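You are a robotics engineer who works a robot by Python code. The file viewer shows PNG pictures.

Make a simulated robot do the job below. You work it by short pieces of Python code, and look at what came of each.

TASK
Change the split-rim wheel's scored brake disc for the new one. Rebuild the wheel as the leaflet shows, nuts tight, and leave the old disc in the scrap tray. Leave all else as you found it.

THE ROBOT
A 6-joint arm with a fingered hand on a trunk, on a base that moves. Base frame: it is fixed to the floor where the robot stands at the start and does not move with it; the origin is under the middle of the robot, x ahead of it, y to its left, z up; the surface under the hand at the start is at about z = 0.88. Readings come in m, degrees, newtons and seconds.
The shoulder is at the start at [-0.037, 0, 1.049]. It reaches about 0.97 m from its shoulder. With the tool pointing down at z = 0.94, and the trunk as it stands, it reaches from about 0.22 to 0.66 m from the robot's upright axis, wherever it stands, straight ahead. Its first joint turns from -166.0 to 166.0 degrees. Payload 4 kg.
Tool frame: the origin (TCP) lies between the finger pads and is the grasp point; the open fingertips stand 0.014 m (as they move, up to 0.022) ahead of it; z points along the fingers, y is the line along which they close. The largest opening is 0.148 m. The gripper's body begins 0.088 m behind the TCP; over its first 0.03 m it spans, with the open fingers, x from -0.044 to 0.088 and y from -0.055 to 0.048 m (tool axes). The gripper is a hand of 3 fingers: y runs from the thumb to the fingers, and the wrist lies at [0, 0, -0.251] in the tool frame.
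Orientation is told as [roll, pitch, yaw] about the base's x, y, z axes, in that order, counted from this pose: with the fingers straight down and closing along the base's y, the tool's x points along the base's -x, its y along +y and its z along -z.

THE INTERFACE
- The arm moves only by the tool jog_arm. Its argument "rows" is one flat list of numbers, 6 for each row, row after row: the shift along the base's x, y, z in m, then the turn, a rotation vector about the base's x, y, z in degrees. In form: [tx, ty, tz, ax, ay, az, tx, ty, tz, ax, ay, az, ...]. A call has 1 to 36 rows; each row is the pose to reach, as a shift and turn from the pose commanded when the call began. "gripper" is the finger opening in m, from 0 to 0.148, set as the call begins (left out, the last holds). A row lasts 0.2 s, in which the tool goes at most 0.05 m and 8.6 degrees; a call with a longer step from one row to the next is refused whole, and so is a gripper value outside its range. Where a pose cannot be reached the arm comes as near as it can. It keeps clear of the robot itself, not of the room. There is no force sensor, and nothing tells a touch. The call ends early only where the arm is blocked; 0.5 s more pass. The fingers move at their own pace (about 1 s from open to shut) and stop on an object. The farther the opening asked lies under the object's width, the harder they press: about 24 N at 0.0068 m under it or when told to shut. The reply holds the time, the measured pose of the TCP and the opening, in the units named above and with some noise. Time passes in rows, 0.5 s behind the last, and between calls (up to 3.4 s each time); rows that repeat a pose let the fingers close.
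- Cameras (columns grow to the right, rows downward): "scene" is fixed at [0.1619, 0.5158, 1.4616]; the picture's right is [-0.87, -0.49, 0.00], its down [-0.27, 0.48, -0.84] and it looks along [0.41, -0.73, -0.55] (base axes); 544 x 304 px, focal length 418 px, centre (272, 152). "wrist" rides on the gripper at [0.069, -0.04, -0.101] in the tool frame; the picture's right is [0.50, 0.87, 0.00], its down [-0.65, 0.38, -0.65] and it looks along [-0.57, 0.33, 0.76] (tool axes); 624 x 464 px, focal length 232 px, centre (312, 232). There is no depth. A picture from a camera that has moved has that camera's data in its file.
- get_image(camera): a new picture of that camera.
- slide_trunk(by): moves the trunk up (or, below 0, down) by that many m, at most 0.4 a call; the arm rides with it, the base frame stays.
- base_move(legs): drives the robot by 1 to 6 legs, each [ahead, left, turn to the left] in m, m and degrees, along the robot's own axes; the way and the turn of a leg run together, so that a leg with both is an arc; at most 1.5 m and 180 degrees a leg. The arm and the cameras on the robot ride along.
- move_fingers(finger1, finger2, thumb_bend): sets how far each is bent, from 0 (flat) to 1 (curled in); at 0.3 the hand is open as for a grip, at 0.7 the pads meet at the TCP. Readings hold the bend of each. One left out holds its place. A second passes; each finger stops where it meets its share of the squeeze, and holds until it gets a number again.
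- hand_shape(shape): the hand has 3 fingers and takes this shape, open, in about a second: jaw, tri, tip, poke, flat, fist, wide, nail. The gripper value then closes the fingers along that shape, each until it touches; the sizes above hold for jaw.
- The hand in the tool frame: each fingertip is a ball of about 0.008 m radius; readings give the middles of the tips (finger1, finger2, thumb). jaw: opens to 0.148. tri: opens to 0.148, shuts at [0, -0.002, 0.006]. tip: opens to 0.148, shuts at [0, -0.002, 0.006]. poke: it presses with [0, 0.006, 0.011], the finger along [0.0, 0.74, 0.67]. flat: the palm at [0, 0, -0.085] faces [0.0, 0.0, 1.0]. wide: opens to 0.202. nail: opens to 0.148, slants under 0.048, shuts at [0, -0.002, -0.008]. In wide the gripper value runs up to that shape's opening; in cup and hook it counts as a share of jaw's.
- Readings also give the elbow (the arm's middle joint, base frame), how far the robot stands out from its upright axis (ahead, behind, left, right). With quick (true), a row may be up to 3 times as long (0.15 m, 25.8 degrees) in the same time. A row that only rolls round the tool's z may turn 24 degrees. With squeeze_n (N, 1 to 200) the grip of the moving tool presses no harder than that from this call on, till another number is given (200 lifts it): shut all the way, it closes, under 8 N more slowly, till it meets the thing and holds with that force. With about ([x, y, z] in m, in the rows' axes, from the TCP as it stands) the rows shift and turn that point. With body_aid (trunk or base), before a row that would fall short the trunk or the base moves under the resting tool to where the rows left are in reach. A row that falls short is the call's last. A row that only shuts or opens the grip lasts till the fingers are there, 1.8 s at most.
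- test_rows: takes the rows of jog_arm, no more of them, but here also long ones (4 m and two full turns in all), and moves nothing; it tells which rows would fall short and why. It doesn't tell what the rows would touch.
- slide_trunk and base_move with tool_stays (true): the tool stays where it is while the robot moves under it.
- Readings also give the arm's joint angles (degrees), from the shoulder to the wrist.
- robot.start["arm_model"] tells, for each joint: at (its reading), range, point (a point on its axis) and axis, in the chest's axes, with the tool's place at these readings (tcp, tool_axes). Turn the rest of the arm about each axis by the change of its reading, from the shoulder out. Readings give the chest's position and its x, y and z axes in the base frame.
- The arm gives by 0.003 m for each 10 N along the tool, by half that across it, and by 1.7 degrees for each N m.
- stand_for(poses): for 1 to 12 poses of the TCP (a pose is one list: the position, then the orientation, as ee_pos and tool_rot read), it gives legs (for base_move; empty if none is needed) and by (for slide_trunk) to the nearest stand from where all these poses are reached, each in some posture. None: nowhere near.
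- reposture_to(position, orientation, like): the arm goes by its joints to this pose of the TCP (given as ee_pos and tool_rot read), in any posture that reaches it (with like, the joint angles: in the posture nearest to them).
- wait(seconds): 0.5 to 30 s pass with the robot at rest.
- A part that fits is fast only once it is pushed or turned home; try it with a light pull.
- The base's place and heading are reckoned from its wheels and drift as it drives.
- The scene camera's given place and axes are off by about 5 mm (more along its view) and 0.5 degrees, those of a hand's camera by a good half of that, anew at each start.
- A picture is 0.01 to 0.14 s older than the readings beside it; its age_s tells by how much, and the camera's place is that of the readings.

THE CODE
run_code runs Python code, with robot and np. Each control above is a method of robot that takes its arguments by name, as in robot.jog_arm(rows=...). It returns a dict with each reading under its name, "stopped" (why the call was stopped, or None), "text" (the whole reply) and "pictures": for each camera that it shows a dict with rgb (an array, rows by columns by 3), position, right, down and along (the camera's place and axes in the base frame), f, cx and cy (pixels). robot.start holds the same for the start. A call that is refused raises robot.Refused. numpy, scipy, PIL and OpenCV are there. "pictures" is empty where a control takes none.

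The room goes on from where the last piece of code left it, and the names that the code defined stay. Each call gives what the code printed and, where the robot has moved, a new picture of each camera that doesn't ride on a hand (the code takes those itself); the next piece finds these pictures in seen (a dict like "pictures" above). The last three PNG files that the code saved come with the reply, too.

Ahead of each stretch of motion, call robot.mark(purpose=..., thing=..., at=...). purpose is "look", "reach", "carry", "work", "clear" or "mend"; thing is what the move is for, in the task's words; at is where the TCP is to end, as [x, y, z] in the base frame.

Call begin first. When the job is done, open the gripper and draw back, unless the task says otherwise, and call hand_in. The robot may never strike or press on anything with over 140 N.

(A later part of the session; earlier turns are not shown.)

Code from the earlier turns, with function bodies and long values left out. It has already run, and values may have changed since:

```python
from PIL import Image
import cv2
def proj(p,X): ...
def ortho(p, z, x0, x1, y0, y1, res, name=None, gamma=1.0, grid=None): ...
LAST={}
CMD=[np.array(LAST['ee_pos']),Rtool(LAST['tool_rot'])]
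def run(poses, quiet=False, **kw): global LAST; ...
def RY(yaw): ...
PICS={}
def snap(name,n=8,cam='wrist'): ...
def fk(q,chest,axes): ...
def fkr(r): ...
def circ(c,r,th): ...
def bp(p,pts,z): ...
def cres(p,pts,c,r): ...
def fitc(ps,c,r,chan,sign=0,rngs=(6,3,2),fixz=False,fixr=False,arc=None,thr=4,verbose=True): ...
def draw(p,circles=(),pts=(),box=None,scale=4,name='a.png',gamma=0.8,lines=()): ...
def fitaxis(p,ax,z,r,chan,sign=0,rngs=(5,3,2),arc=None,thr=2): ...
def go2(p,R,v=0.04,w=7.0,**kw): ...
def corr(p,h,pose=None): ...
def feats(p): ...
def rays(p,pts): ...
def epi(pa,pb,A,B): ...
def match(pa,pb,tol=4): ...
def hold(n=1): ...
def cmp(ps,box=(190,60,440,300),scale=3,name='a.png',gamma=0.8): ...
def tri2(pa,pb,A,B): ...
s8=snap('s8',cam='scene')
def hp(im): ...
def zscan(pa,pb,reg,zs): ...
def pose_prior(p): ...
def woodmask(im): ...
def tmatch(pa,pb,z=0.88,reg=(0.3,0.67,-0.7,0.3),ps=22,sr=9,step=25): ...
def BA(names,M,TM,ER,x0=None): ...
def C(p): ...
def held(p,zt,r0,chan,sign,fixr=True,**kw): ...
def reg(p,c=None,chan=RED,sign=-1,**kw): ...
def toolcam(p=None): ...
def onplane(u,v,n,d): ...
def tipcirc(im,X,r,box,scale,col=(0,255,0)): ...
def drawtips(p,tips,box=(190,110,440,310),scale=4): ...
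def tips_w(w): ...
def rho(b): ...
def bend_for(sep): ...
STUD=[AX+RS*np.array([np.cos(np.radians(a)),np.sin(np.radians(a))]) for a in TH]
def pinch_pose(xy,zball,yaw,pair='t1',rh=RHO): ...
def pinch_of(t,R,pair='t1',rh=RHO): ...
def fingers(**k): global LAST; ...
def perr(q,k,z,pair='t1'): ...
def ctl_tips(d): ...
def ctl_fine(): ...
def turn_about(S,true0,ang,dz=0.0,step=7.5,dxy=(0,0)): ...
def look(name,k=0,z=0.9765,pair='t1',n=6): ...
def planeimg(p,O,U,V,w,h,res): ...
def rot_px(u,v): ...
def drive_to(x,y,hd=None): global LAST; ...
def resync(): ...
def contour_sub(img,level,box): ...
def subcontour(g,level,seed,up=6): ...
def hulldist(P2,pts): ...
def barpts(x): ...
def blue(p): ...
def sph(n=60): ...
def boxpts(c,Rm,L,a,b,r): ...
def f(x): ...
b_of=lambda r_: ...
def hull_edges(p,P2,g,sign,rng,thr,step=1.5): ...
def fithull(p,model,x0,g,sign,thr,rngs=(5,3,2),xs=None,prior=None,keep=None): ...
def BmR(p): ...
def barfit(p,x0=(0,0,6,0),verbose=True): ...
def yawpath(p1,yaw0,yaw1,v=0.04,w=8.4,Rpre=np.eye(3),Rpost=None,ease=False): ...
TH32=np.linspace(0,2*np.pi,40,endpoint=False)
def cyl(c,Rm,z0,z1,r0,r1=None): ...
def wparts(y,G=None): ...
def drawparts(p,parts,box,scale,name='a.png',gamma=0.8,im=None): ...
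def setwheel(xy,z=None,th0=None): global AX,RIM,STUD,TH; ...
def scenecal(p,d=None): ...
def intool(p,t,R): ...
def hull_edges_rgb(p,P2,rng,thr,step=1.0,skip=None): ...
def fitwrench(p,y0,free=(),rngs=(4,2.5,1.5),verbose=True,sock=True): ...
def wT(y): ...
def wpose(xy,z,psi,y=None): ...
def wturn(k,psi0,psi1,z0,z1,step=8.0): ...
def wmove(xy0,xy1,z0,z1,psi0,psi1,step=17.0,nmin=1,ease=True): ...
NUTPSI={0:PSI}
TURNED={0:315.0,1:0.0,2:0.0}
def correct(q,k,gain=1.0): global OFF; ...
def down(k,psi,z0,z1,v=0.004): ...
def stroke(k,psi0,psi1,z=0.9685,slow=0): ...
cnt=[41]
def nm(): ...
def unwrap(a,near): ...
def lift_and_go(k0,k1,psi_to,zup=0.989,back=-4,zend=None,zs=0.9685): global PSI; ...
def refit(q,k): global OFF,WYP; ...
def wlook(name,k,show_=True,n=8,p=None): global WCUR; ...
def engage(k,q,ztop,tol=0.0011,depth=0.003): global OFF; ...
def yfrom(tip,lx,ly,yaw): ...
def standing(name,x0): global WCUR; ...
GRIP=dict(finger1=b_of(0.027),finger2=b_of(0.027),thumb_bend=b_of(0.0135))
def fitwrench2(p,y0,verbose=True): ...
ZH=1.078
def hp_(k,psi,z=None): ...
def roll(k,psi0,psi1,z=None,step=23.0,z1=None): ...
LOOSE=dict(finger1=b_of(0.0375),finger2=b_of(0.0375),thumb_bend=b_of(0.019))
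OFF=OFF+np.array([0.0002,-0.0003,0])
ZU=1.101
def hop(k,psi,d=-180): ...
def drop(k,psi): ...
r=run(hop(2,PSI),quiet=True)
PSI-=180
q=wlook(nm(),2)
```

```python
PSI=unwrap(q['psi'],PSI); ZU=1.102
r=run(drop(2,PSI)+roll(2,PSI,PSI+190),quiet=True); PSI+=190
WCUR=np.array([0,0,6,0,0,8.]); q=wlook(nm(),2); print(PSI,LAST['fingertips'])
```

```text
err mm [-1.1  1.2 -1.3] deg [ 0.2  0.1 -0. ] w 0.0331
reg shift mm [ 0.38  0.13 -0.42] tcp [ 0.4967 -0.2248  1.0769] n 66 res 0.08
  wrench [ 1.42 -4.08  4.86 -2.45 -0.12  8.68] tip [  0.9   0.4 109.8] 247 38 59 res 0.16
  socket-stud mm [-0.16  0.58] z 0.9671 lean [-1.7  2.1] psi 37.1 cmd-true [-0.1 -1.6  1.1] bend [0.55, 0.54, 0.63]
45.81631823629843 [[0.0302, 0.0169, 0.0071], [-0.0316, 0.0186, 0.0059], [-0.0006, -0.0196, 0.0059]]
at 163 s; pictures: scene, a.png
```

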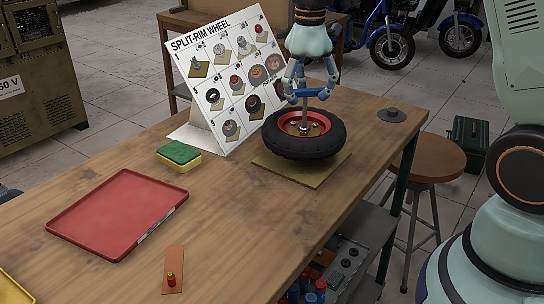

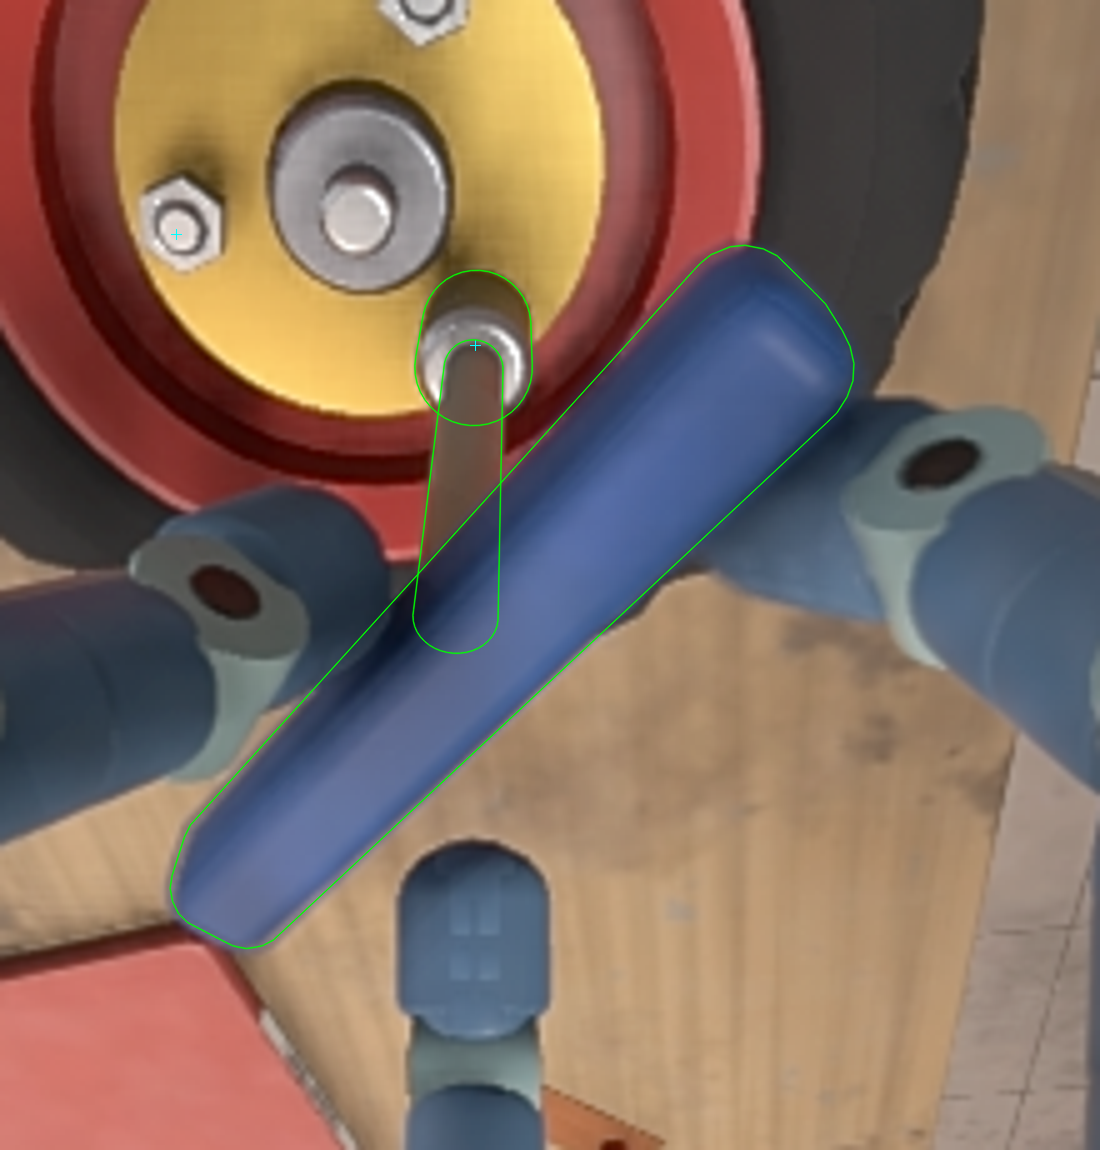

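```python
import io,contextlib
def quiet(fn,*a,**k):
    with contextlib.redirect_stdout(io.StringIO()): return fn(*a,**k)
def cycle(k,sg=1,lag=8.7,amount=180):
    """hand is at the end of a stroke; hop back half a turn and drive again. sg=+1 unscrews"""
    global PSI,WCUR
    PSI-=sg*lag
    quiet(run,[hp_(k,PSI)]+hop(k,PSI,-180*sg)); PSI-=180*sg
    WCUR=np.array([0,0,29,0,0,0.]); q=quiet(wlook,nm(),k,show_=False,n=4); y=q['y']; a=unwrap(q['psi'],PSI)
    s1='above: bar %s yaw %.1f z %.4f'%(np.round(y[:2],1),y[5],q['tip'][2])
    if abs(y[1])>3 or abs(y[0])>6 or abs(y[5])>12: print('CHECK',s1); return None
    PSI=a
    quiet(run,drop(k,PSI)+roll(k,PSI,PSI+sg*(amount+lag))); PSI+=sg*(amount+lag)
    WCUR=np.array([0,0,6,0,0,8.*sg]); q=quiet(wlook,nm(),k,show_=False,n=4); y=q['y']; b=unwrap(q['psi'],PSI)
    TURNED[k]+=b-a
    print(s1,'| end: bar',np.round(y[:3],1),'lag %.1f'%(PSI-b),'z %.4f'%q['tip'][2],'turned %.0f'%TURNED[k],'t',LAST['time_s'])
    return q
TURNED[2]=488.
for i in range(4):
    q=cycle(2)
    if q is None: break
```

```text
above: bar [ 0.4 -1.7] yaw -2.0 z 0.9666 | end: bar [-0.2 -3.5  5.8] lag 7.8 z 0.9670 turned 669 t 169.6
above: bar [ 0.1 -1.2] yaw -1.0 z 0.9662 | end: bar [ 1.3 -4.   5.7] lag 7.3 z 0.9671 turned 850 t 175.6
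above: bar [ 0.5 -1.1] yaw -1.7 z 0.9664 | end: bar [ 1.7 -3.5  4.9] lag 4.7 z 0.9671 turned 1034 t 181.8
above: bar [ 0.2 -1.3] yaw -4.1 z 0.9663 | end: bar [ 3.  -2.9  5.2] lag 4.9 z 0.9671 turned 1218 t 188.2
at 188 s; pictures: scene
```

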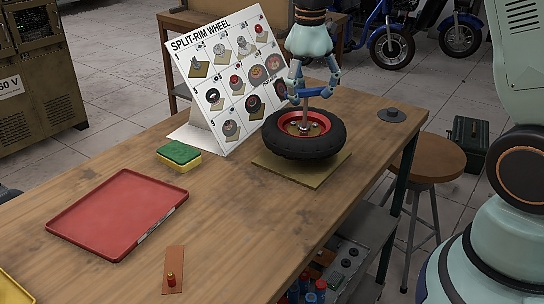

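```python
print(PSI,LAST['joint angles'])
b=unwrap(q['psi'],PSI); r=run([hp_(2,b-1)],quiet=True); PSI=b-1
fingers(**GRIP)
WCUR=np.array([1,0,6,0,0,0.]); q=wlook(nm(),2,show_=False); refit(q,2); PSI=unwrap(q['psi'],PSI)
robot.mark(purpose='carry',thing='T-handle wrench onto nut 2',at=[float(x) for x in wpose(STUD[1],0.968,-262)[0]])
r=run(down(2,PSI,0.967,0.999,v=0.006),quiet=True)
q=wlook(nm(),2,n=12)
sx=snap('sx',16,cam='scene')
a=draw(s8,box=(280,100,330,140),scale=16,name=None,gamma=0.7); b=draw(sx,box=(280,100,330,140),scale=16,name=None,gamma=0.7); Image.fromarray(np.hstack([a,b])).save('c.png')
```

```text
53.959985594227334 [21.9, 13.7, 0.0, 105.5, 2.5, 55.3, -166.9]
   err mm [ 1.7 -0.3 -0.4] deg [-0.3 -0.2  0.1] w 0.0347
  fingers None [0.6, 0.59, 0.67] [[23.4, 13.5, 5.8], [-23.5, 13.6, 7.0], [-0.1, -14.3, 5.7]] [0.4981, -0.2266, 1.0776]
reg shift mm [-1.42  1.36 -0.8 ] tcp [ 0.496  -0.2247  1.0773] n 69 res 0.08
  wrench [ 0.14 -0.43  5.33 -0.64 -0.02 -0.03] tip [  0.1   0.7 110.3] 239 36 60 res 0.13
  socket-stud mm [-0.08  0.63] z 0.9669 lean [-0.3  0.3] psi 48.4 cmd-true [ 0.5 -1.7  0.7] bend [0.6, 0.59, 0.67]
   err mm [-1.2 -0.1 -0. ] deg [-0.1  0.2 -0.1] w 0.0215
reg shift mm [-0.31  1.51 -0.17] tcp [ 0.4945 -0.2254  1.1088] n 78 res 0.08
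  wrench [ 0.19 -0.31  5.65 -0.27 -0.2   0.02] tip [ -0.2   0.2 110.6] 237 37 58 res 0.13
  socket-stud mm [-0.69 -0.9 ] z 0.9982 lean [ 0.2 -0.2] psi 48.2 cmd-true [ 1.4 -1.1  0.5] bend [0.6, 0.59, 0.67]
at 192 s; pictures: scene, a.png, c.png
```

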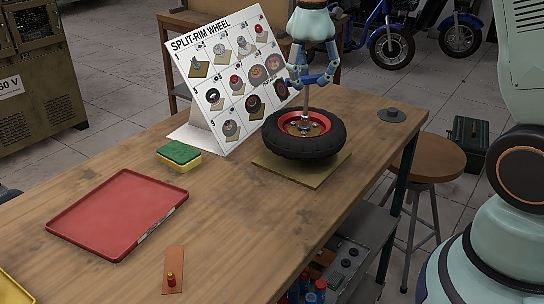

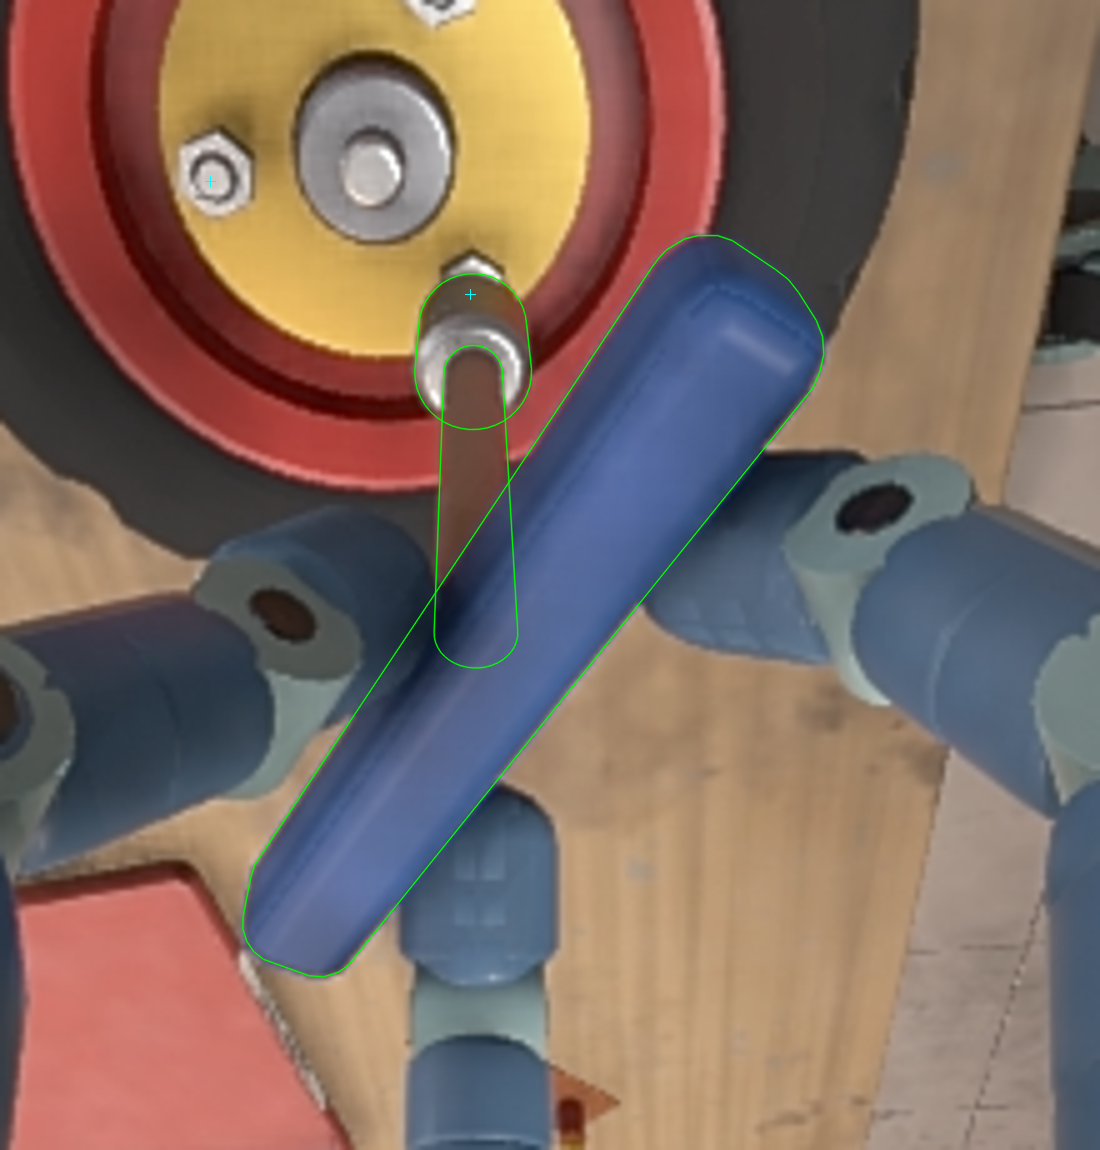

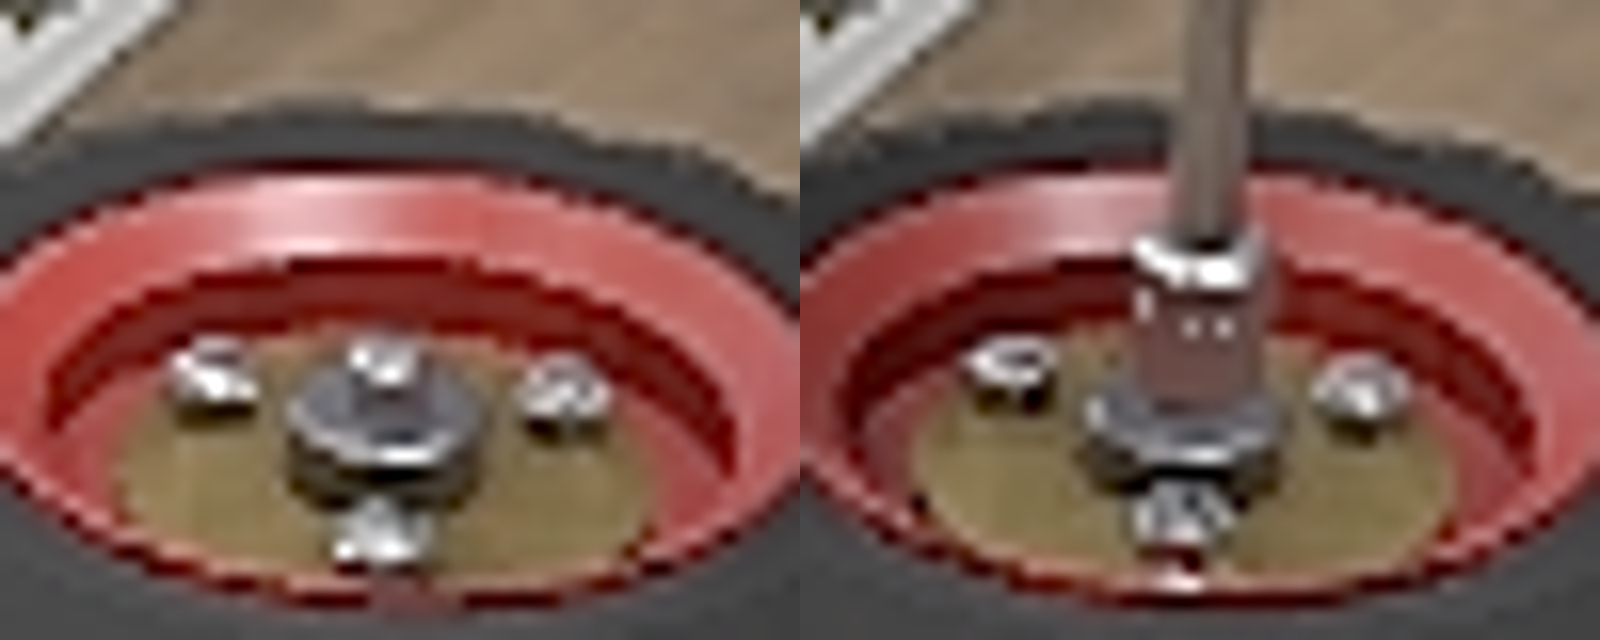

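```python
NUTPSI[2]=PSI-2; refit(q,2); print(NUTPSI)
to=NUTPSI[1]-300
r=run(wmove(STUD[2],STUD[1],0.999,0.997,PSI,to,step=22)+down(1,to,0.997,0.983,v=0.007),quick=True,quiet=True); PSI=to
q=wlook(nm(),1,n=20,show_=False); qn=q
def hexpts(xy,ztop,ang,af=0.013,h=0.0065):
    th=np.radians(ang+60*np.arange(6)); ring=np.stack([np.cos(th),np.sin(th)],-1)*af/np.sqrt(3)+xy
    return np.vstack([np.c_[ring,np.full(6,ztop)],np.c_[ring,np.full(6,ztop-h)]])
def drawnut(q,xy,ztop,ang,scale=22,half=16,gamma=1.0):
    c=proj(q,np.r_[xy,0.974]); box=(int(c[0])-half,int(c[1])-half,int(c[0])+half,int(c[1])+half)
    im0=draw(q,box=box,scale=scale,name=None,gamma=gamma); im=im0.copy(); P=(proj(q,hexpts(xy,ztop,ang))-box[:2])*scale-0.5
    for ring,col in ((P[:6],(0,255,0)),(P[6:],(0,160,255))): cv2.polylines(im,[np.round(ring*16).astype(np.int32)],True,col,1,cv2.LINE_AA,4)
    for uv in (proj(q,circ(np.r_[xy,0.977],0.0028,TH32))-box[:2])*scale: cv2.circle(im,tuple(uv.astype(int)),1,(255,0,0),-1)
    return im0,im
a=drawnut(q,STUD[2],0.9766,NUTPSI[2]+30); b=drawnut(q,STUD[0],0.9746,NUTPSI[0]+30)
Image.fromarray(np.vstack([np.hstack(a),np.hstack(b)])).save('a.png')
```

```text
{0: 36.7, 1: np.float64(38.17018580211254), 2: np.float64(46.35021648754807)}
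   err mm [-0.1  0.8 -0.5] deg [-0.3 -0.2  0.1] w 0.0218
reg shift mm [-1.29  1.12 -0.66] tcp [ 0.5384 -0.2545  1.093 ] n 61 res 0.09
  wrench [-0.   -0.17  6.02  0.49 -0.14  0.01] tip [ -0.3  -1.1 111. ] 238 39 60 res 0.15
  socket-stud mm [ 1.65 -0.12] z 0.9820 lean [ 0.9 -0.2] psi 98.3 cmd-true [ 1.2 -1.3  0.6] bend [0.6, 0.59, 0.67]
at 196 s; pictures: scene, a.png
```

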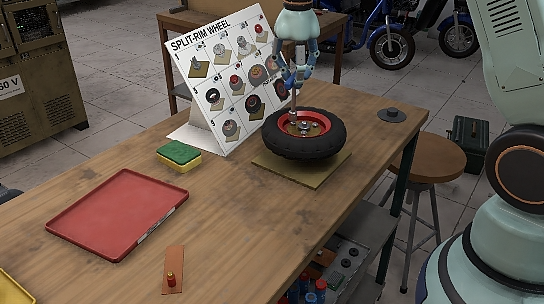

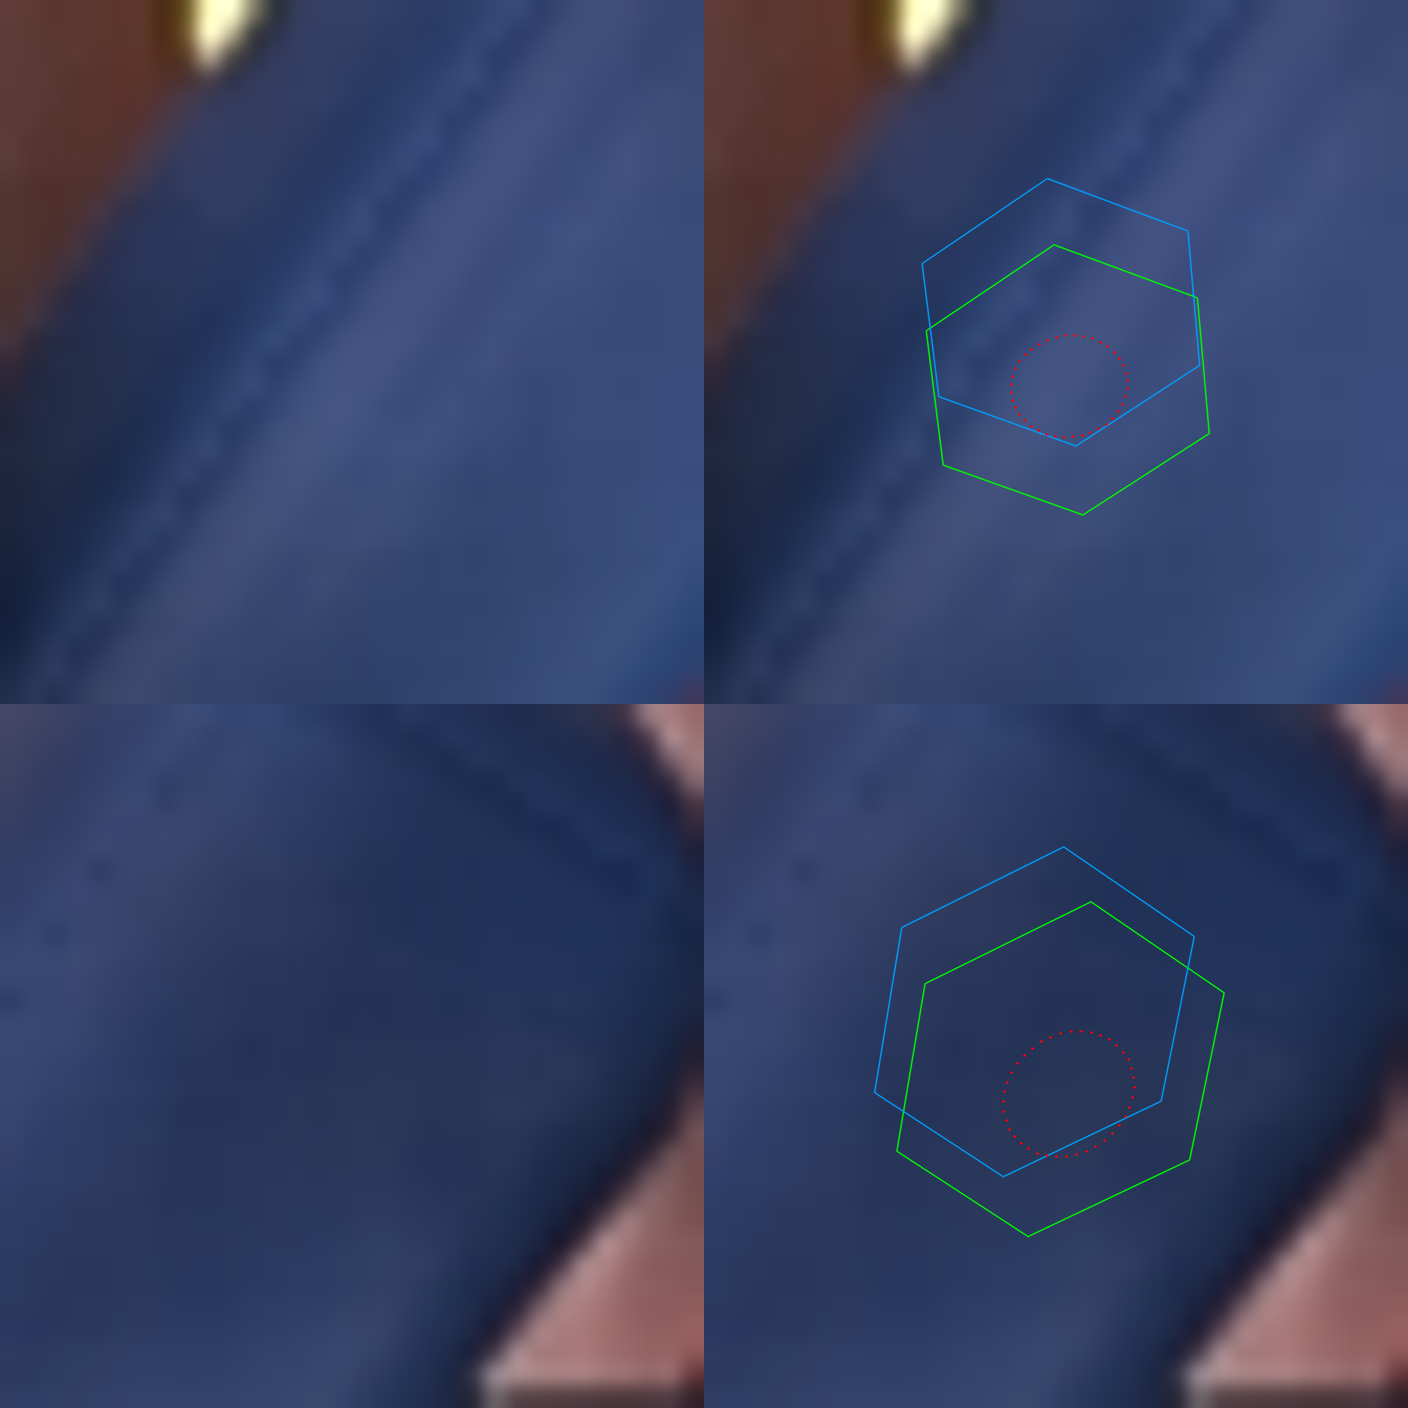

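```python
robot.mark(purpose='work',thing='wheel nut 2',at=[float(STUD[1][0]),float(STUD[1][1]),1.078])
q,ok=engage(1,qn,0.9756)
assert ok
WYP=np.array([0,0,q['y'][2],0,0,0.]); OFF=np.r_[(CMD[0]-q['tcp'])[:2],0]; a=PSI
r=run([hp_(1,PSI,ZH+0.002),hp_(1,PSI)]+roll(1,PSI,42),quiet=True); PSI=42
q=wlook(nm(),1,show_=False); b=unwrap(q['psi'],PSI); TURNED[1]+=b-a-4; print(TURNED,PSI-b)
r=run([hp_(1,b)],quiet=True); PSI=b
fingers(**LOOSE)
r=run(hop(1,PSI),quiet=True); PSI-=180
WCUR=np.array([0,0,29,0,0,0.]); q=wlook(nm(),1,n=20)
a=drawnut(q,STUD[2],0.9766,NUTPSI[2]+30); b=drawnut(q,STUD[0],0.9746,NUTPSI[0]+30)
Image.fromarray(np.vstack([np.hstack(a),np.hstack(b)])).save('b.png')
```

```text
err mm [-0.5 -0.  -0.2] deg [-0.  -0.3  0.1] w 0.0218
reg shift mm [ 0.21  0.78 -0.55] tcp [ 0.5387 -0.2551  1.0887] n 62 res 0.09
  wrench [ 0.04 -0.2   5.93  0.55 -0.12  0.02] tip [ -0.2  -1.2 110.9] 237 39 60 res 0.15
  socket-stud mm [ 0.88 -0.53] z 0.9777 lean [ 0.3 -0.1] psi 98.3 cmd-true [ 0.9 -1.   0.5] bend [0.6, 0.59, 0.67]
   err mm [0.6 0.1 1. ] deg [-0.1 -0.4  0.1] w 0.0211
reg shift mm [-0.91  1.29 -0.22] tcp [ 0.5385 -0.2546  1.0848] n 62 res 0.09
  wrench [ 0.06 -0.21  5.51  0.39 -0.28  0.06] tip [ -0.5  -0.9 110.5] 238 37 60 res 0.16
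  socket-stud mm [0.55 0.2 ] z 0.9743 lean [0.2 0. ] psi 98.3 cmd-true [ 0.4 -1.2 -1.2] bend [0.6, 0.6, 0.67]
NOT ENGAGED
Traceback (most recent call last):
  File "code82", line 4, in <module>
    assert ok
           ^^
AssertionError
at 197 s; pictures: scene
```

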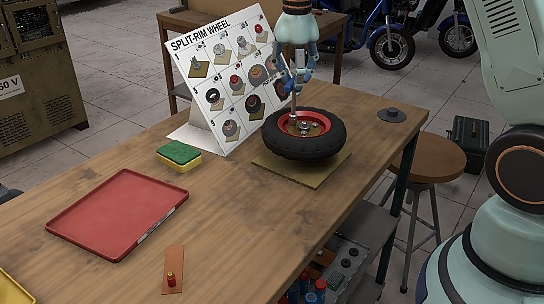

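```python
r=run([wpose(STUD[1],0.9726,PSI+d) for d in (-4,-8,-4,2,6,10)],quiet=True); PSI+=10
q=wlook(nm(),1,show_=False)
```

```text
err mm [-0.4  0.6  0.1] deg [-0.  -0.2  0.1] w 0.0212
reg shift mm [-0.83  0.68 -1.09] tcp [ 0.5378 -0.2546  1.0826] n 60 res 0.1
  wrench [ 0.11 -0.02  6.16  0.18 -0.42  0.3 ] tip [ -0.7  -0.4 111.2] 237 37 59 res 0.17
  socket-stud mm [-1.08  0.29] z 0.9715 lean [-0.2  0.1] psi 108.0 cmd-true [ 1.1 -1.1  1. ] bend [0.6, 0.6, 0.67]
at 199 s; pictures: scene
```

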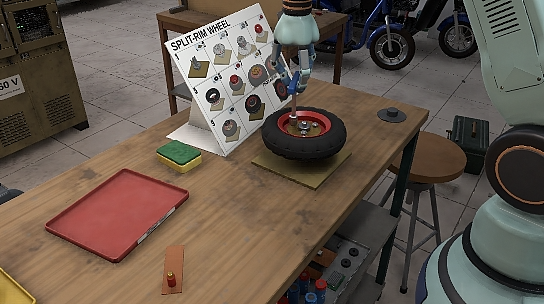

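```python
WYP=np.array([0,0,q['y'][2],0,0,0.]); OFF=np.r_[(CMD[0]-q['tcp'])[:2],0]; a=PSI-6
r=run([hp_(1,PSI,ZH+0.002),hp_(1,PSI)]+roll(1,PSI,42),quiet=True); PSI=42
q=wlook(nm(),1,show_=False); b=unwrap(q['psi'],PSI); TURNED[1]+=b-a-4; print(TURNED,PSI-b)
r=run([hp_(1,b)],quiet=True); PSI=b
fingers(**LOOSE)
r=run(hop(1,PSI),quiet=True); PSI-=180
WCUR=np.array([0,0,29,0,0,0.]); q=wlook(nm(),1,n=20)
a=drawnut(q,STUD[2],0.9766,NUTPSI[2]+30); b=drawnut(q,STUD[0],0.9746,NUTPSI[0]+30)
Image.fromarray(np.vstack([np.hstack(a),np.hstack(b)])).save('b.png')
```

```text
err mm [0.5 1.5 0. ] deg [-0.1  0.2 -0.1] w 0.0211
reg shift mm [-0.92  1.15  0.31] tcp [ 0.5392 -0.2536  1.0778] n 70 res 0.09
  wrench [ 0.01 -0.14  5.59  0.1   0.78  0.37] tip [  1.4  -0.3 110.6] 235 40 60 res 0.13
  socket-stud mm [-0.53  0.11] z 0.9672 lean [-0.7 -0.6] psi 41.5 cmd-true [ 0.4 -2.4  0.2] bend [0.6, 0.6, 0.67]
{0: 315.0, 1: np.float64(911.9135861844318), 2: np.float64(1218.1462091615438)} 0.4716378032549642
   err mm [ 0.5  1.3 -0.1] deg [-0.1  0.2  0.3] w 0.0211
  fingers None [0.54, 0.54, 0.64] [[33.2, 19.0, 6.2], [-33.2, 19.0, 6.1], [-0.3, -19.2, 5.8]] [0.5402, -0.2545, 1.078]
   err mm [ 0.5  2.5 -0.8] deg [ 0.   0.  -0.3] w 0.0353
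reg shift mm [-0.4  -0.31 -1.3 ] tcp [ 0.5394 -0.2552  1.1003] n 54 res 0.08
  wrench [-0.97 -1.09 28.77  0.04  0.05  0.37] tip [ -0.9  -1.2 133.8] 209 59 55 res 0.13
  socket-stud mm [-0.53 -0.38] z 0.9666 lean [ 0. -0.] psi -139.1 cmd-true [ 0.2 -0.7  1.7] bend [0.54, 0.54, 0.64]
at 207 s; pictures: scene, a.png, b.png
```

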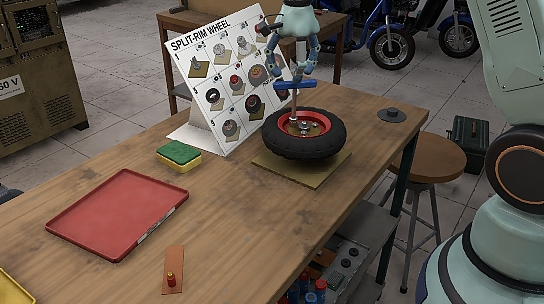

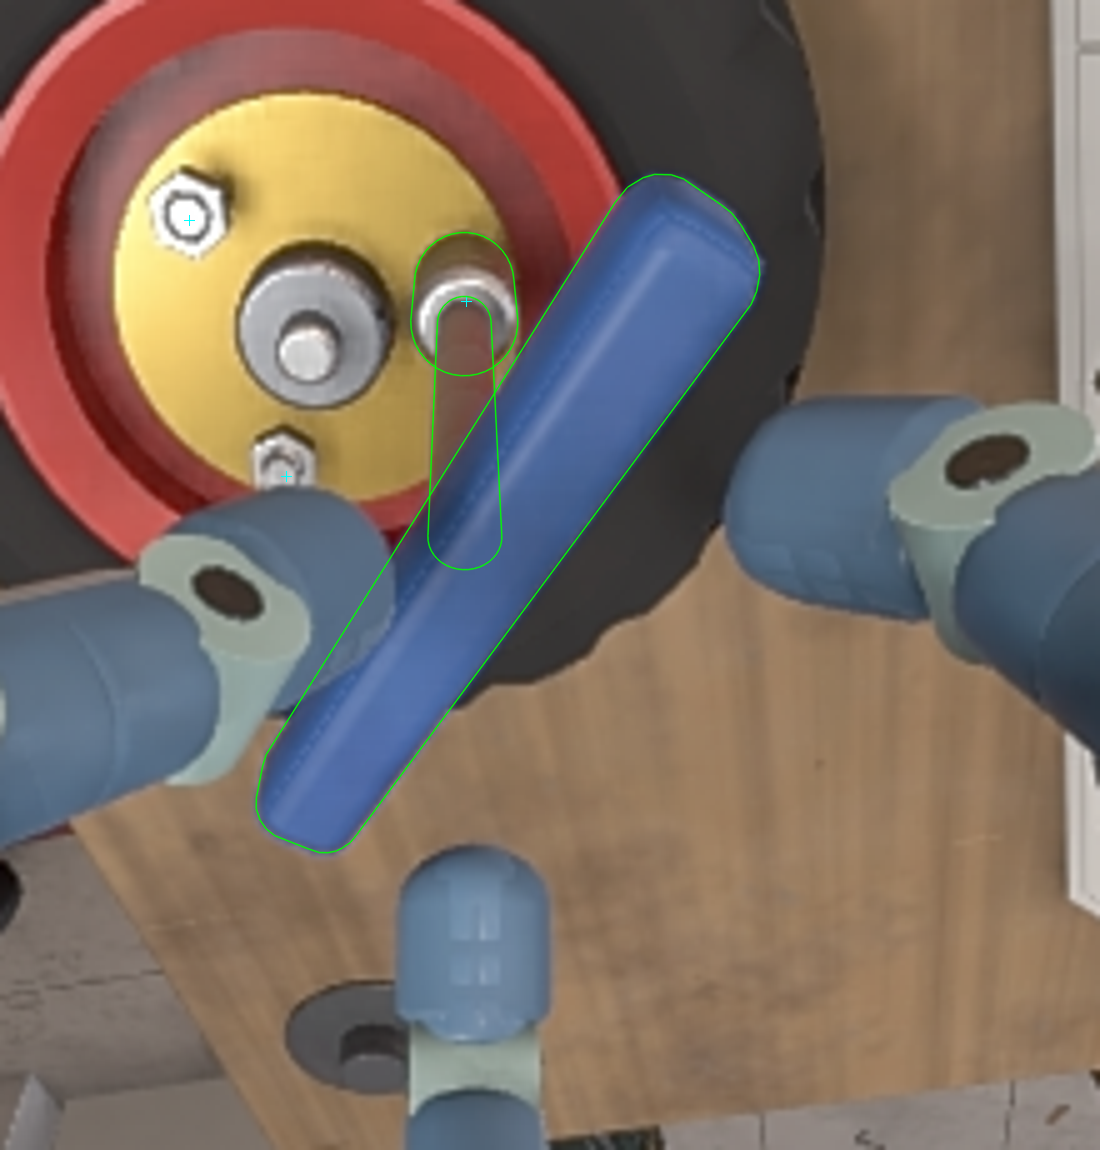

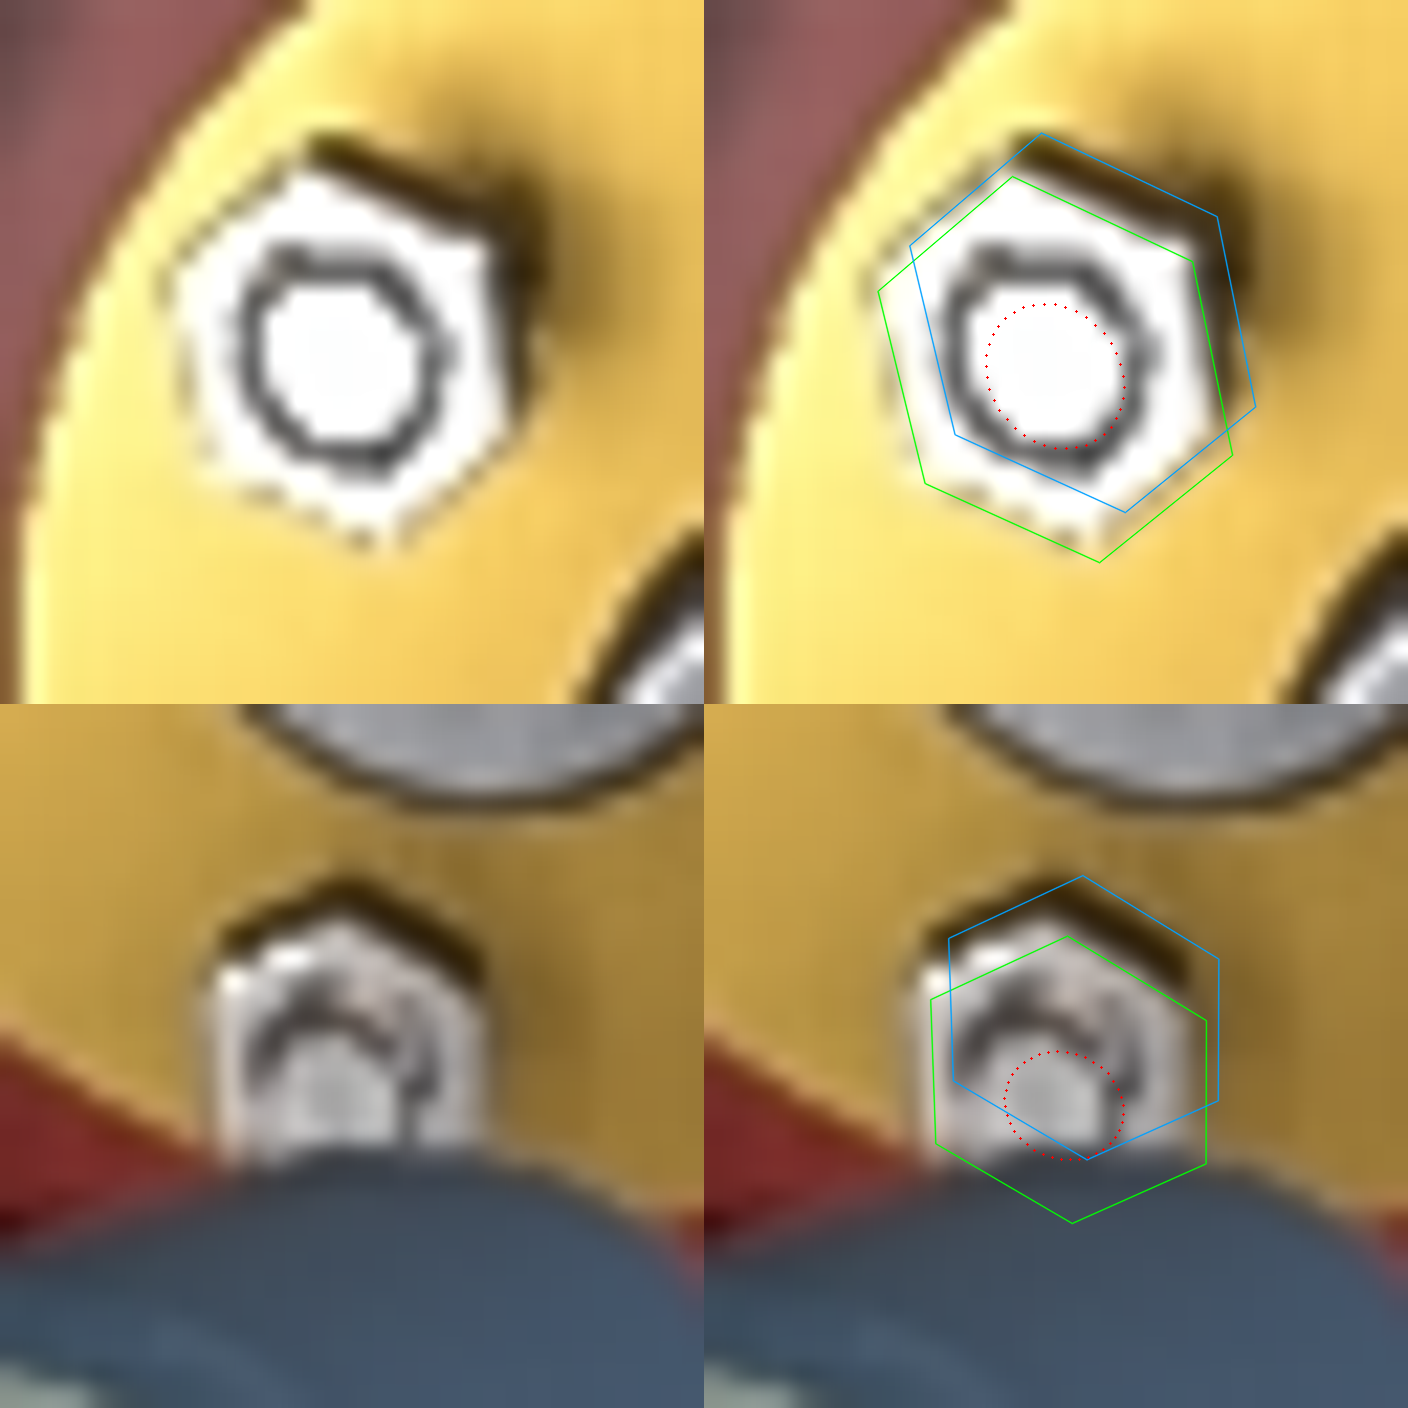

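```python
a=PSI=unwrap(q['psi'],PSI)
r=run(drop(1,PSI)+roll(1,PSI,PSI+184),quiet=True); PSI+=184
WCUR=np.array([0,0,6,0,0,6.]); q=wlook(nm(),1,show_=False); b=unwrap(q['psi'],PSI); TURNED[1]+=b-a; print('lag',PSI-b,TURNED)
def take_up(k,q):
    global PSI,WCUR
    b=unwrap(q['psi'],PSI); quiet(run,[hp_(k,b)]); PSI=b
    quiet(fingers,**GRIP)
    WCUR=np.array([0,0,6,0,0,0.]); q=wlook(nm(),k,show_=False); refit(q,k); PSI=unwrap(q['psi'],PSI); return q
q=take_up(1,q); NUTPSI[1]=PSI-3
robot.mark(purpose='carry',thing='T-handle wrench onto nut 1',at=[float(STUD[0][0]),float(STUD[0][1]),1.078])
to=NUTPSI[0]-300
r=run(down(1,PSI,0.967,0.998,v=0.007)+wmove(STUD[1],STUD[0],0.998,0.997,PSI,to,step=22)+down(0,to,0.997,0.982,v=0.007),quick=True,quiet=True); PSI=to
q=wlook(nm(),0,show_=False)
q,ok=engage(0,q,0.9742)
```

```text
err mm [-0.8  1.1 -1.7] deg [ 0.2 -0.1  0.2] w 0.0346
reg shift mm [-0.29  0.7   0.67] tcp [ 0.539  -0.2543  1.0778] n 71 res 0.08
  wrench [ 2.07 -3.95  5.83 -2.47 -0.19  9.74] tip [  1.3   0.5 110.7] 247 39 58 res 0.14
  socket-stud mm [-0.76  0.26] z 0.9670 lean [-1.4  2.2] psi 35.4 cmd-true [ 0.6 -1.7  0.2] bend [0.55, 0.54, 0.64]
lag 9.525050561009778 {0: 315.0, 1: np.float64(1086.388535623422), 2: np.float64(1218.1462091615438)}
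reg shift mm [0.51 1.34 0.52] tcp [ 0.5388 -0.2544  1.0779] n 67 res 0.08
  wrench [ 0.66 -0.3   5.88 -0.    0.11  0.83] tip [  0.9  -0.3 110.9] 237 39 60 res 0.14
  socket-stud mm [-0.22 -0.02] z 0.9670 lean [-0.1  0.1] psi 34.8 cmd-true [ 0.8 -1.5  0.1] bend [0.6, 0.6, 0.66]
   err mm [-1.   0.7 -0.2] deg [-0.1 -0.1  0.2] w 0.0212
reg shift mm [-0.77  0.84 -0.6 ] tcp [ 0.4905 -0.2765  1.0921] n 58 res 0.09
  wrench [ 0.88 -0.37  5.6   0.5  -0.21  0.86] tip [  0.5  -1.3 110.6] 239 40 57 res 0.14
  socket-stud mm [0.27 0.34] z 0.9815 lean [0.4 0.3] psi 96.8 cmd-true [ 1.4 -1.6  0.8] bend [0.6, 0.6, 0.66]
   err mm [0.7 2.  1.8] deg [0.1 0.  0. ] w 0.0212
reg shift mm [-1.05  1.59 -1.42] tcp [ 0.4921 -0.2756  1.0871] n 54 res 0.08
  wrench [ 0.91 -0.42  5.47  0.53 -0.14  0.88] tip [  0.7  -1.4 110.5] 239 40 58 res 0.14
  socket-stud mm [0.97 0.68] z 0.9766 lean [-0.   0.1] psi 96.8 cmd-true [ 0.4 -2.2  0.3] bend [0.6, 0.6, 0.66]
   err mm [1.1 1.  0.4] deg [ 0. -0.  0.] w 0.0212
reg shift mm [-1.07  0.85 -1.09] tcp [ 0.4905 -0.2766  1.0866] n 55 res 0.08
  wrench [ 0.89 -0.39  5.56  0.47 -0.13  0.84] tip [  0.7  -1.3 110.6] 239 41 60 res 0.14
  socket-stud mm [-0.8  -0.28] z 0.9760 lean [-0.1  0. ] psi 96.8 cmd-true [ 1.  -1.8  0.6] bend [0.6, 0.6, 0.66]
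   err mm [-0.2  0.6  2.8] deg [ 0. -0.  0.] w 0.0214
reg shift mm [-0.96  0.65 -1.1 ] tcp [ 0.4908 -0.277   1.0832] n 54 res 0.09
  wrench [ 0.92 -0.35  4.88  0.56  0.02  0.82] tip [  1.   -1.4 109.9] 240 40 59 res 0.14
  socket-stud mm [-0.21 -1.07] z 0.9733 lean [ 0.1 -0.1] psi 96.8 cmd-true [ 1.3 -1.2 -1.5] bend [0.6, 0.6, 0.66]
NOT ENGAGED
at 218 s; pictures: scene
```

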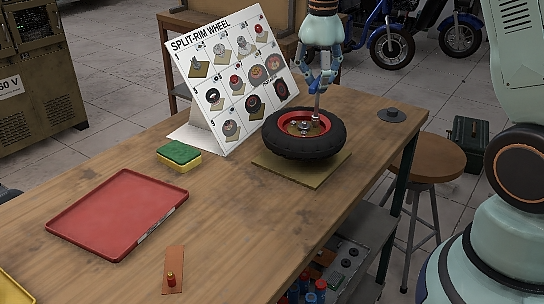

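```python
robot.mark(purpose='work',thing='wheel nut 1',at=[float(STUD[0][0]),float(STUD[0][1]),1.078])
correct(q,0,0.7)
r=run([wpose(STUD[0],0.9712,PSI+d) for d in (-4,-8,-4,2,6,10)],quiet=True); PSI+=10
q=wlook(nm(),0,show_=False); assert q['tip'][2]<0.9718
def first_stroke(k,q,to=42,sg=1):
    global PSI,WYP,OFF,WCUR
    WYP=np.array([0,0,q['y'][2],0,0,0.]); OFF=np.r_[(CMD[0]-q['tcp'])[:2],0]; a=PSI
    quiet(run,[hp_(k,PSI,ZH+0.002),hp_(k,PSI)]+roll(k,PSI,to)); PSI=to
    q=wlook(nm(),k,show_=False); b=unwrap(q['psi'],PSI); TURNED[k]+=b-a; print(TURNED,'lag',PSI-b)
    quiet(run,[hp_(k,b)]); PSI=b
    quiet(fingers,**LOOSE); return q
q=first_stroke(0,q)
lag=0.0
while TURNED[0]<1750:
    PSI+=8.0-lag if lag==0 else 0
    q=cycle(0,lag=8.0); lag=8.0
    if q is None: break
    if PSI>52: print('near the wrist limit',PSI)
```

```text
err mm [0.1 0.2 2.3] deg [-0.2 -0.3 -0.4] w 0.0208
reg shift mm [-1.04  1.22 -1.18] tcp [ 0.4909 -0.2764  1.0828] n 57 res 0.08
  wrench [ 0.99 -0.22  4.22  0.19 -0.42  1.14] tip [  0.2  -0.6 109.2] 242 38 60 res 0.13
  socket-stud mm [-0.41 -0.38] z 0.9735 lean [-0.1 -0.1] psi 106.1 cmd-true [ 1.2 -1.1 -1.1] bend [0.6, 0.6, 0.66]
Traceback (most recent call last):
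  File "code86", line 5, in <module>
    q=wlook(nm(),0,show_=False); assert q['tip'][2]<0.9718
                                        ^^^^^^^^^^^^^^^^^^
AssertionError
at 220 s; pictures: scene
```

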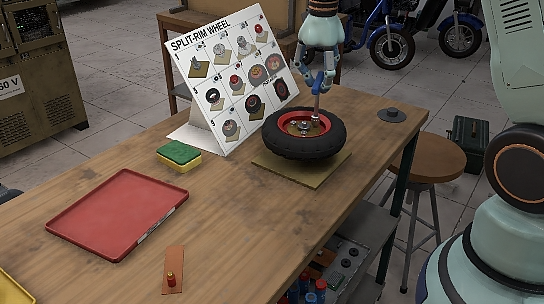

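```python
robot.mark(purpose='mend',thing='wheel nut 1',at=[float(STUD[0][0]),float(STUD[0][1]),1.078])
r=run(down(0,PSI,0.9712,0.989,v=0.006),quiet=True)
q=wlook(nm(),0,show_=False,n=16)
ims=[drawnut(q,STUD[0],0.9733,a+30,gamma=0.7) for a in (96.7,106)]
Image.fromarray(np.hstack([ims[0][0],ims[0][1],ims[1][1]])).resize((1584,528)).save('a.png')
```

```text
err mm [ 0.8  0.  -1.7] deg [-0.2 -0.2  0.1] w 0.0214
reg shift mm [-0.82  1.19 -0.36] tcp [ 0.4915 -0.2759  1.0979] n 61 res 0.09
  wrench [ 0.84 -0.34  5.16 -0.45 -0.44  0.88] tip [  0.    0.5 110.2] 240 35 59 res 0.13
  socket-stud mm [-1.03  0.1 ] z 0.9878 lean [-0.9 -0.2] psi 106.8 cmd-true [ 0.6 -1.6  1.5] bend [0.6, 0.6, 0.66]
at 221 s; pictures: scene, a.png
```

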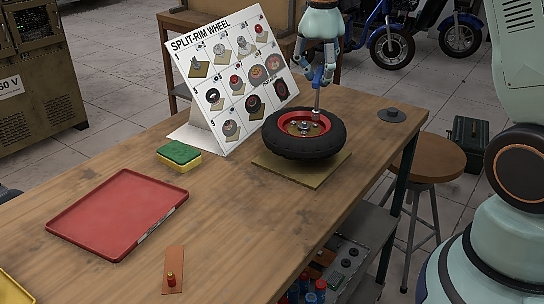

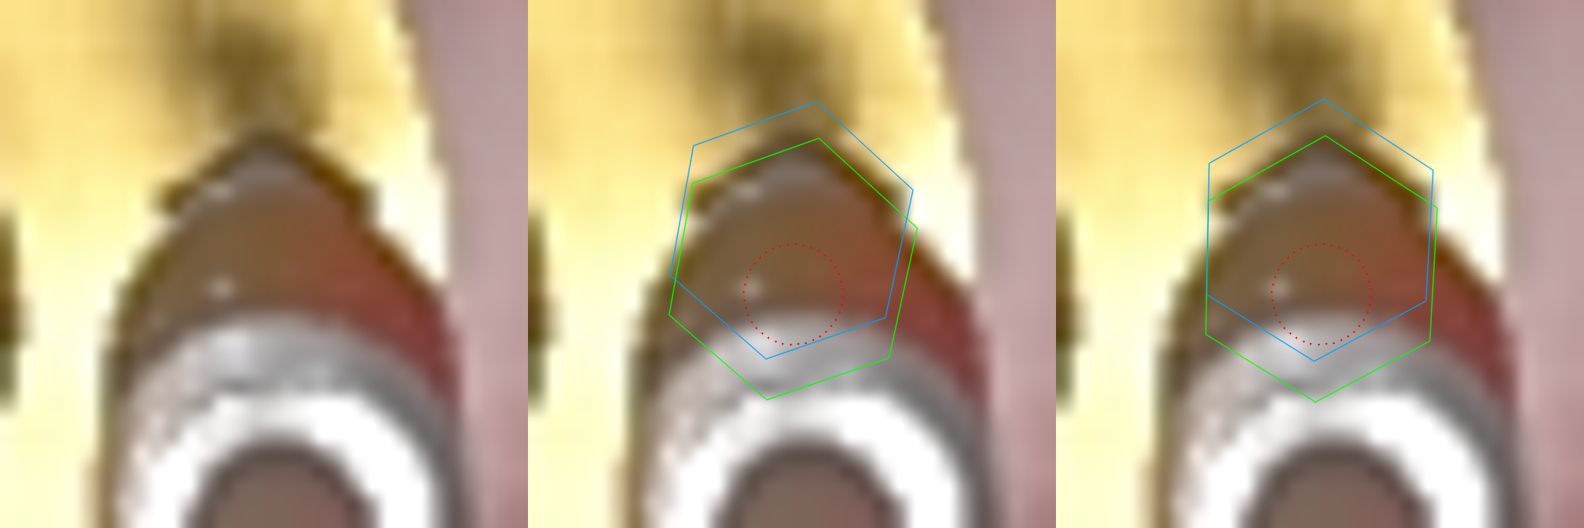

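```python
print(cnt)
ims=[]
for nme in ['w%d'%i for i in range(57,cnt[0]) if 'w%d'%i in PICS]:
    p=PICS[nme]
    if p['position'][2]<1.15: 
        qq=quiet(reg,p); row_=[ortho(qq,0.977,s[0]-0.01,s[0]+0.01,s[1]-0.01,s[1]+0.01,0.0001) for s in STUD]
        for im in row_: cv2.drawMarker(im,(100,100),(0,255,0),cv2.MARKER_CROSS,14,1); cv2.circle(im,(100,100),28,(255,0,0),1)
        ims.append(np.vstack(row_)); print(nme,end=' ')
Image.fromarray(np.hstack(ims[:8])).save('a.png')
```

```text
[91]
w57 w58 w59 w60
at 221 s; pictures: a.png
```

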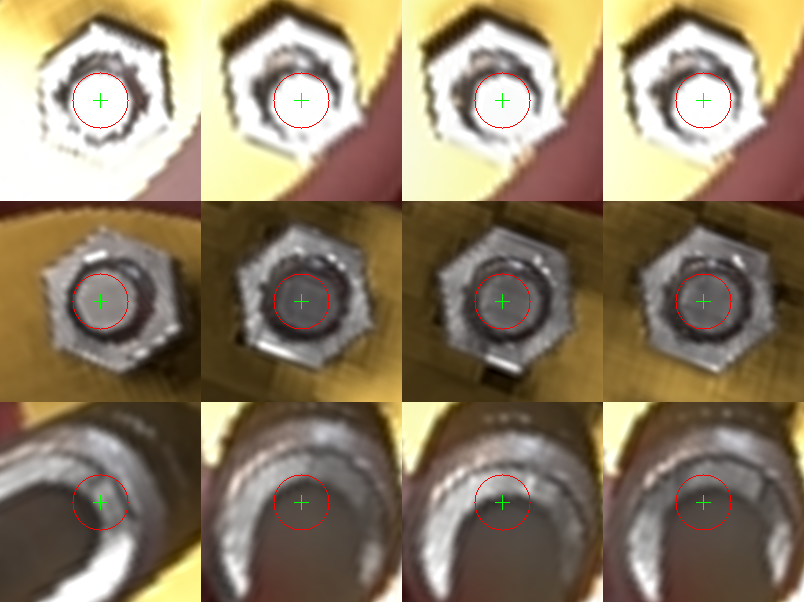

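```python
BIAS=np.array([-0.0003,0.0002])
def correct(q,k,gain=1.0):
    global OFF
    OFF=OFF-gain*np.r_[q['tip'][:2]-STUD[k]-BIAS,0]
def engage(k,q,ztop,tol=0.0008):
    global OFF
    refit(q,k); OFF=OFF+np.r_[BIAS,0]; z=q['tip'][2]; zt=ztop+0.0025
    for it in range(3):
        quiet(run,down(k,PSI,max(z,zt+0.0001),zt,v=0.005)); z=zt
        q=wlook(nm(),k,show_=False); e=q['tip'][:2]-STUD[k]-BIAS
        if np.linalg.norm(e)<tol+0.0004*it: break
        correct(q,k,0.8)
    correct(q,k,0.6); dz=zt-q['tip'][2]
    zc=ztop-0.002+dz
    quiet(run,down(k,PSI,zt,zc,v=0.0025))
    q=wlook(nm(),k,show_=False)
    if q['tip'][2]>ztop-0.0012:
        correct(q,k,1.0); a=np.radians(np.arange(0,361,45))
        quiet(run,[wpose(STUD[k]+0.0014*np.array([np.cos(t),np.sin(t)]),zc,PSI) for t in a]+[wpose(STUD[k],zc,PSI)])
        q=wlook(nm(),k,show_=False)
    ok=q['tip'][2]<ztop-0.0012
    print('engaged' if ok else 'NOT ENGAGED'); return q,ok
PSI=106.3-360
q,ok=engage(0,q,0.9734)
```

```text
reg shift mm [-0.75  1.04 -0.53] tcp [ 0.4907 -0.2761  1.0851] n 58 res 0.09
  wrench [ 0.89 -0.33  5.15 -0.38 -0.29  0.89] tip [  0.4   0.4 110.1] 239 39 59 res 0.13
  socket-stud mm [-0.64  0.24] z 0.9750 lean [-0.2  0. ] psi 106.4 cmd-true [ 0.4 -1.6  0.9] bend [0.6, 0.6, 0.66]
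reg shift mm [-0.77  1.22 -1.17] tcp [ 0.4901 -0.2766  1.0815] n 56 res 0.1
  wrench [ 0.9  -0.32  5.12 -0.19 -0.74  0.95] tip [ -0.5   0.  110.1] 241 36 59 res 0.14
  socket-stud mm [-1.19  0.8 ] z 0.9714 lean [-0.2  0.6] psi 106.4 cmd-true [ 1.3 -1.2  1. ] bend [0.6, 0.6, 0.66]
engaged
at 222 s; pictures: scene
```

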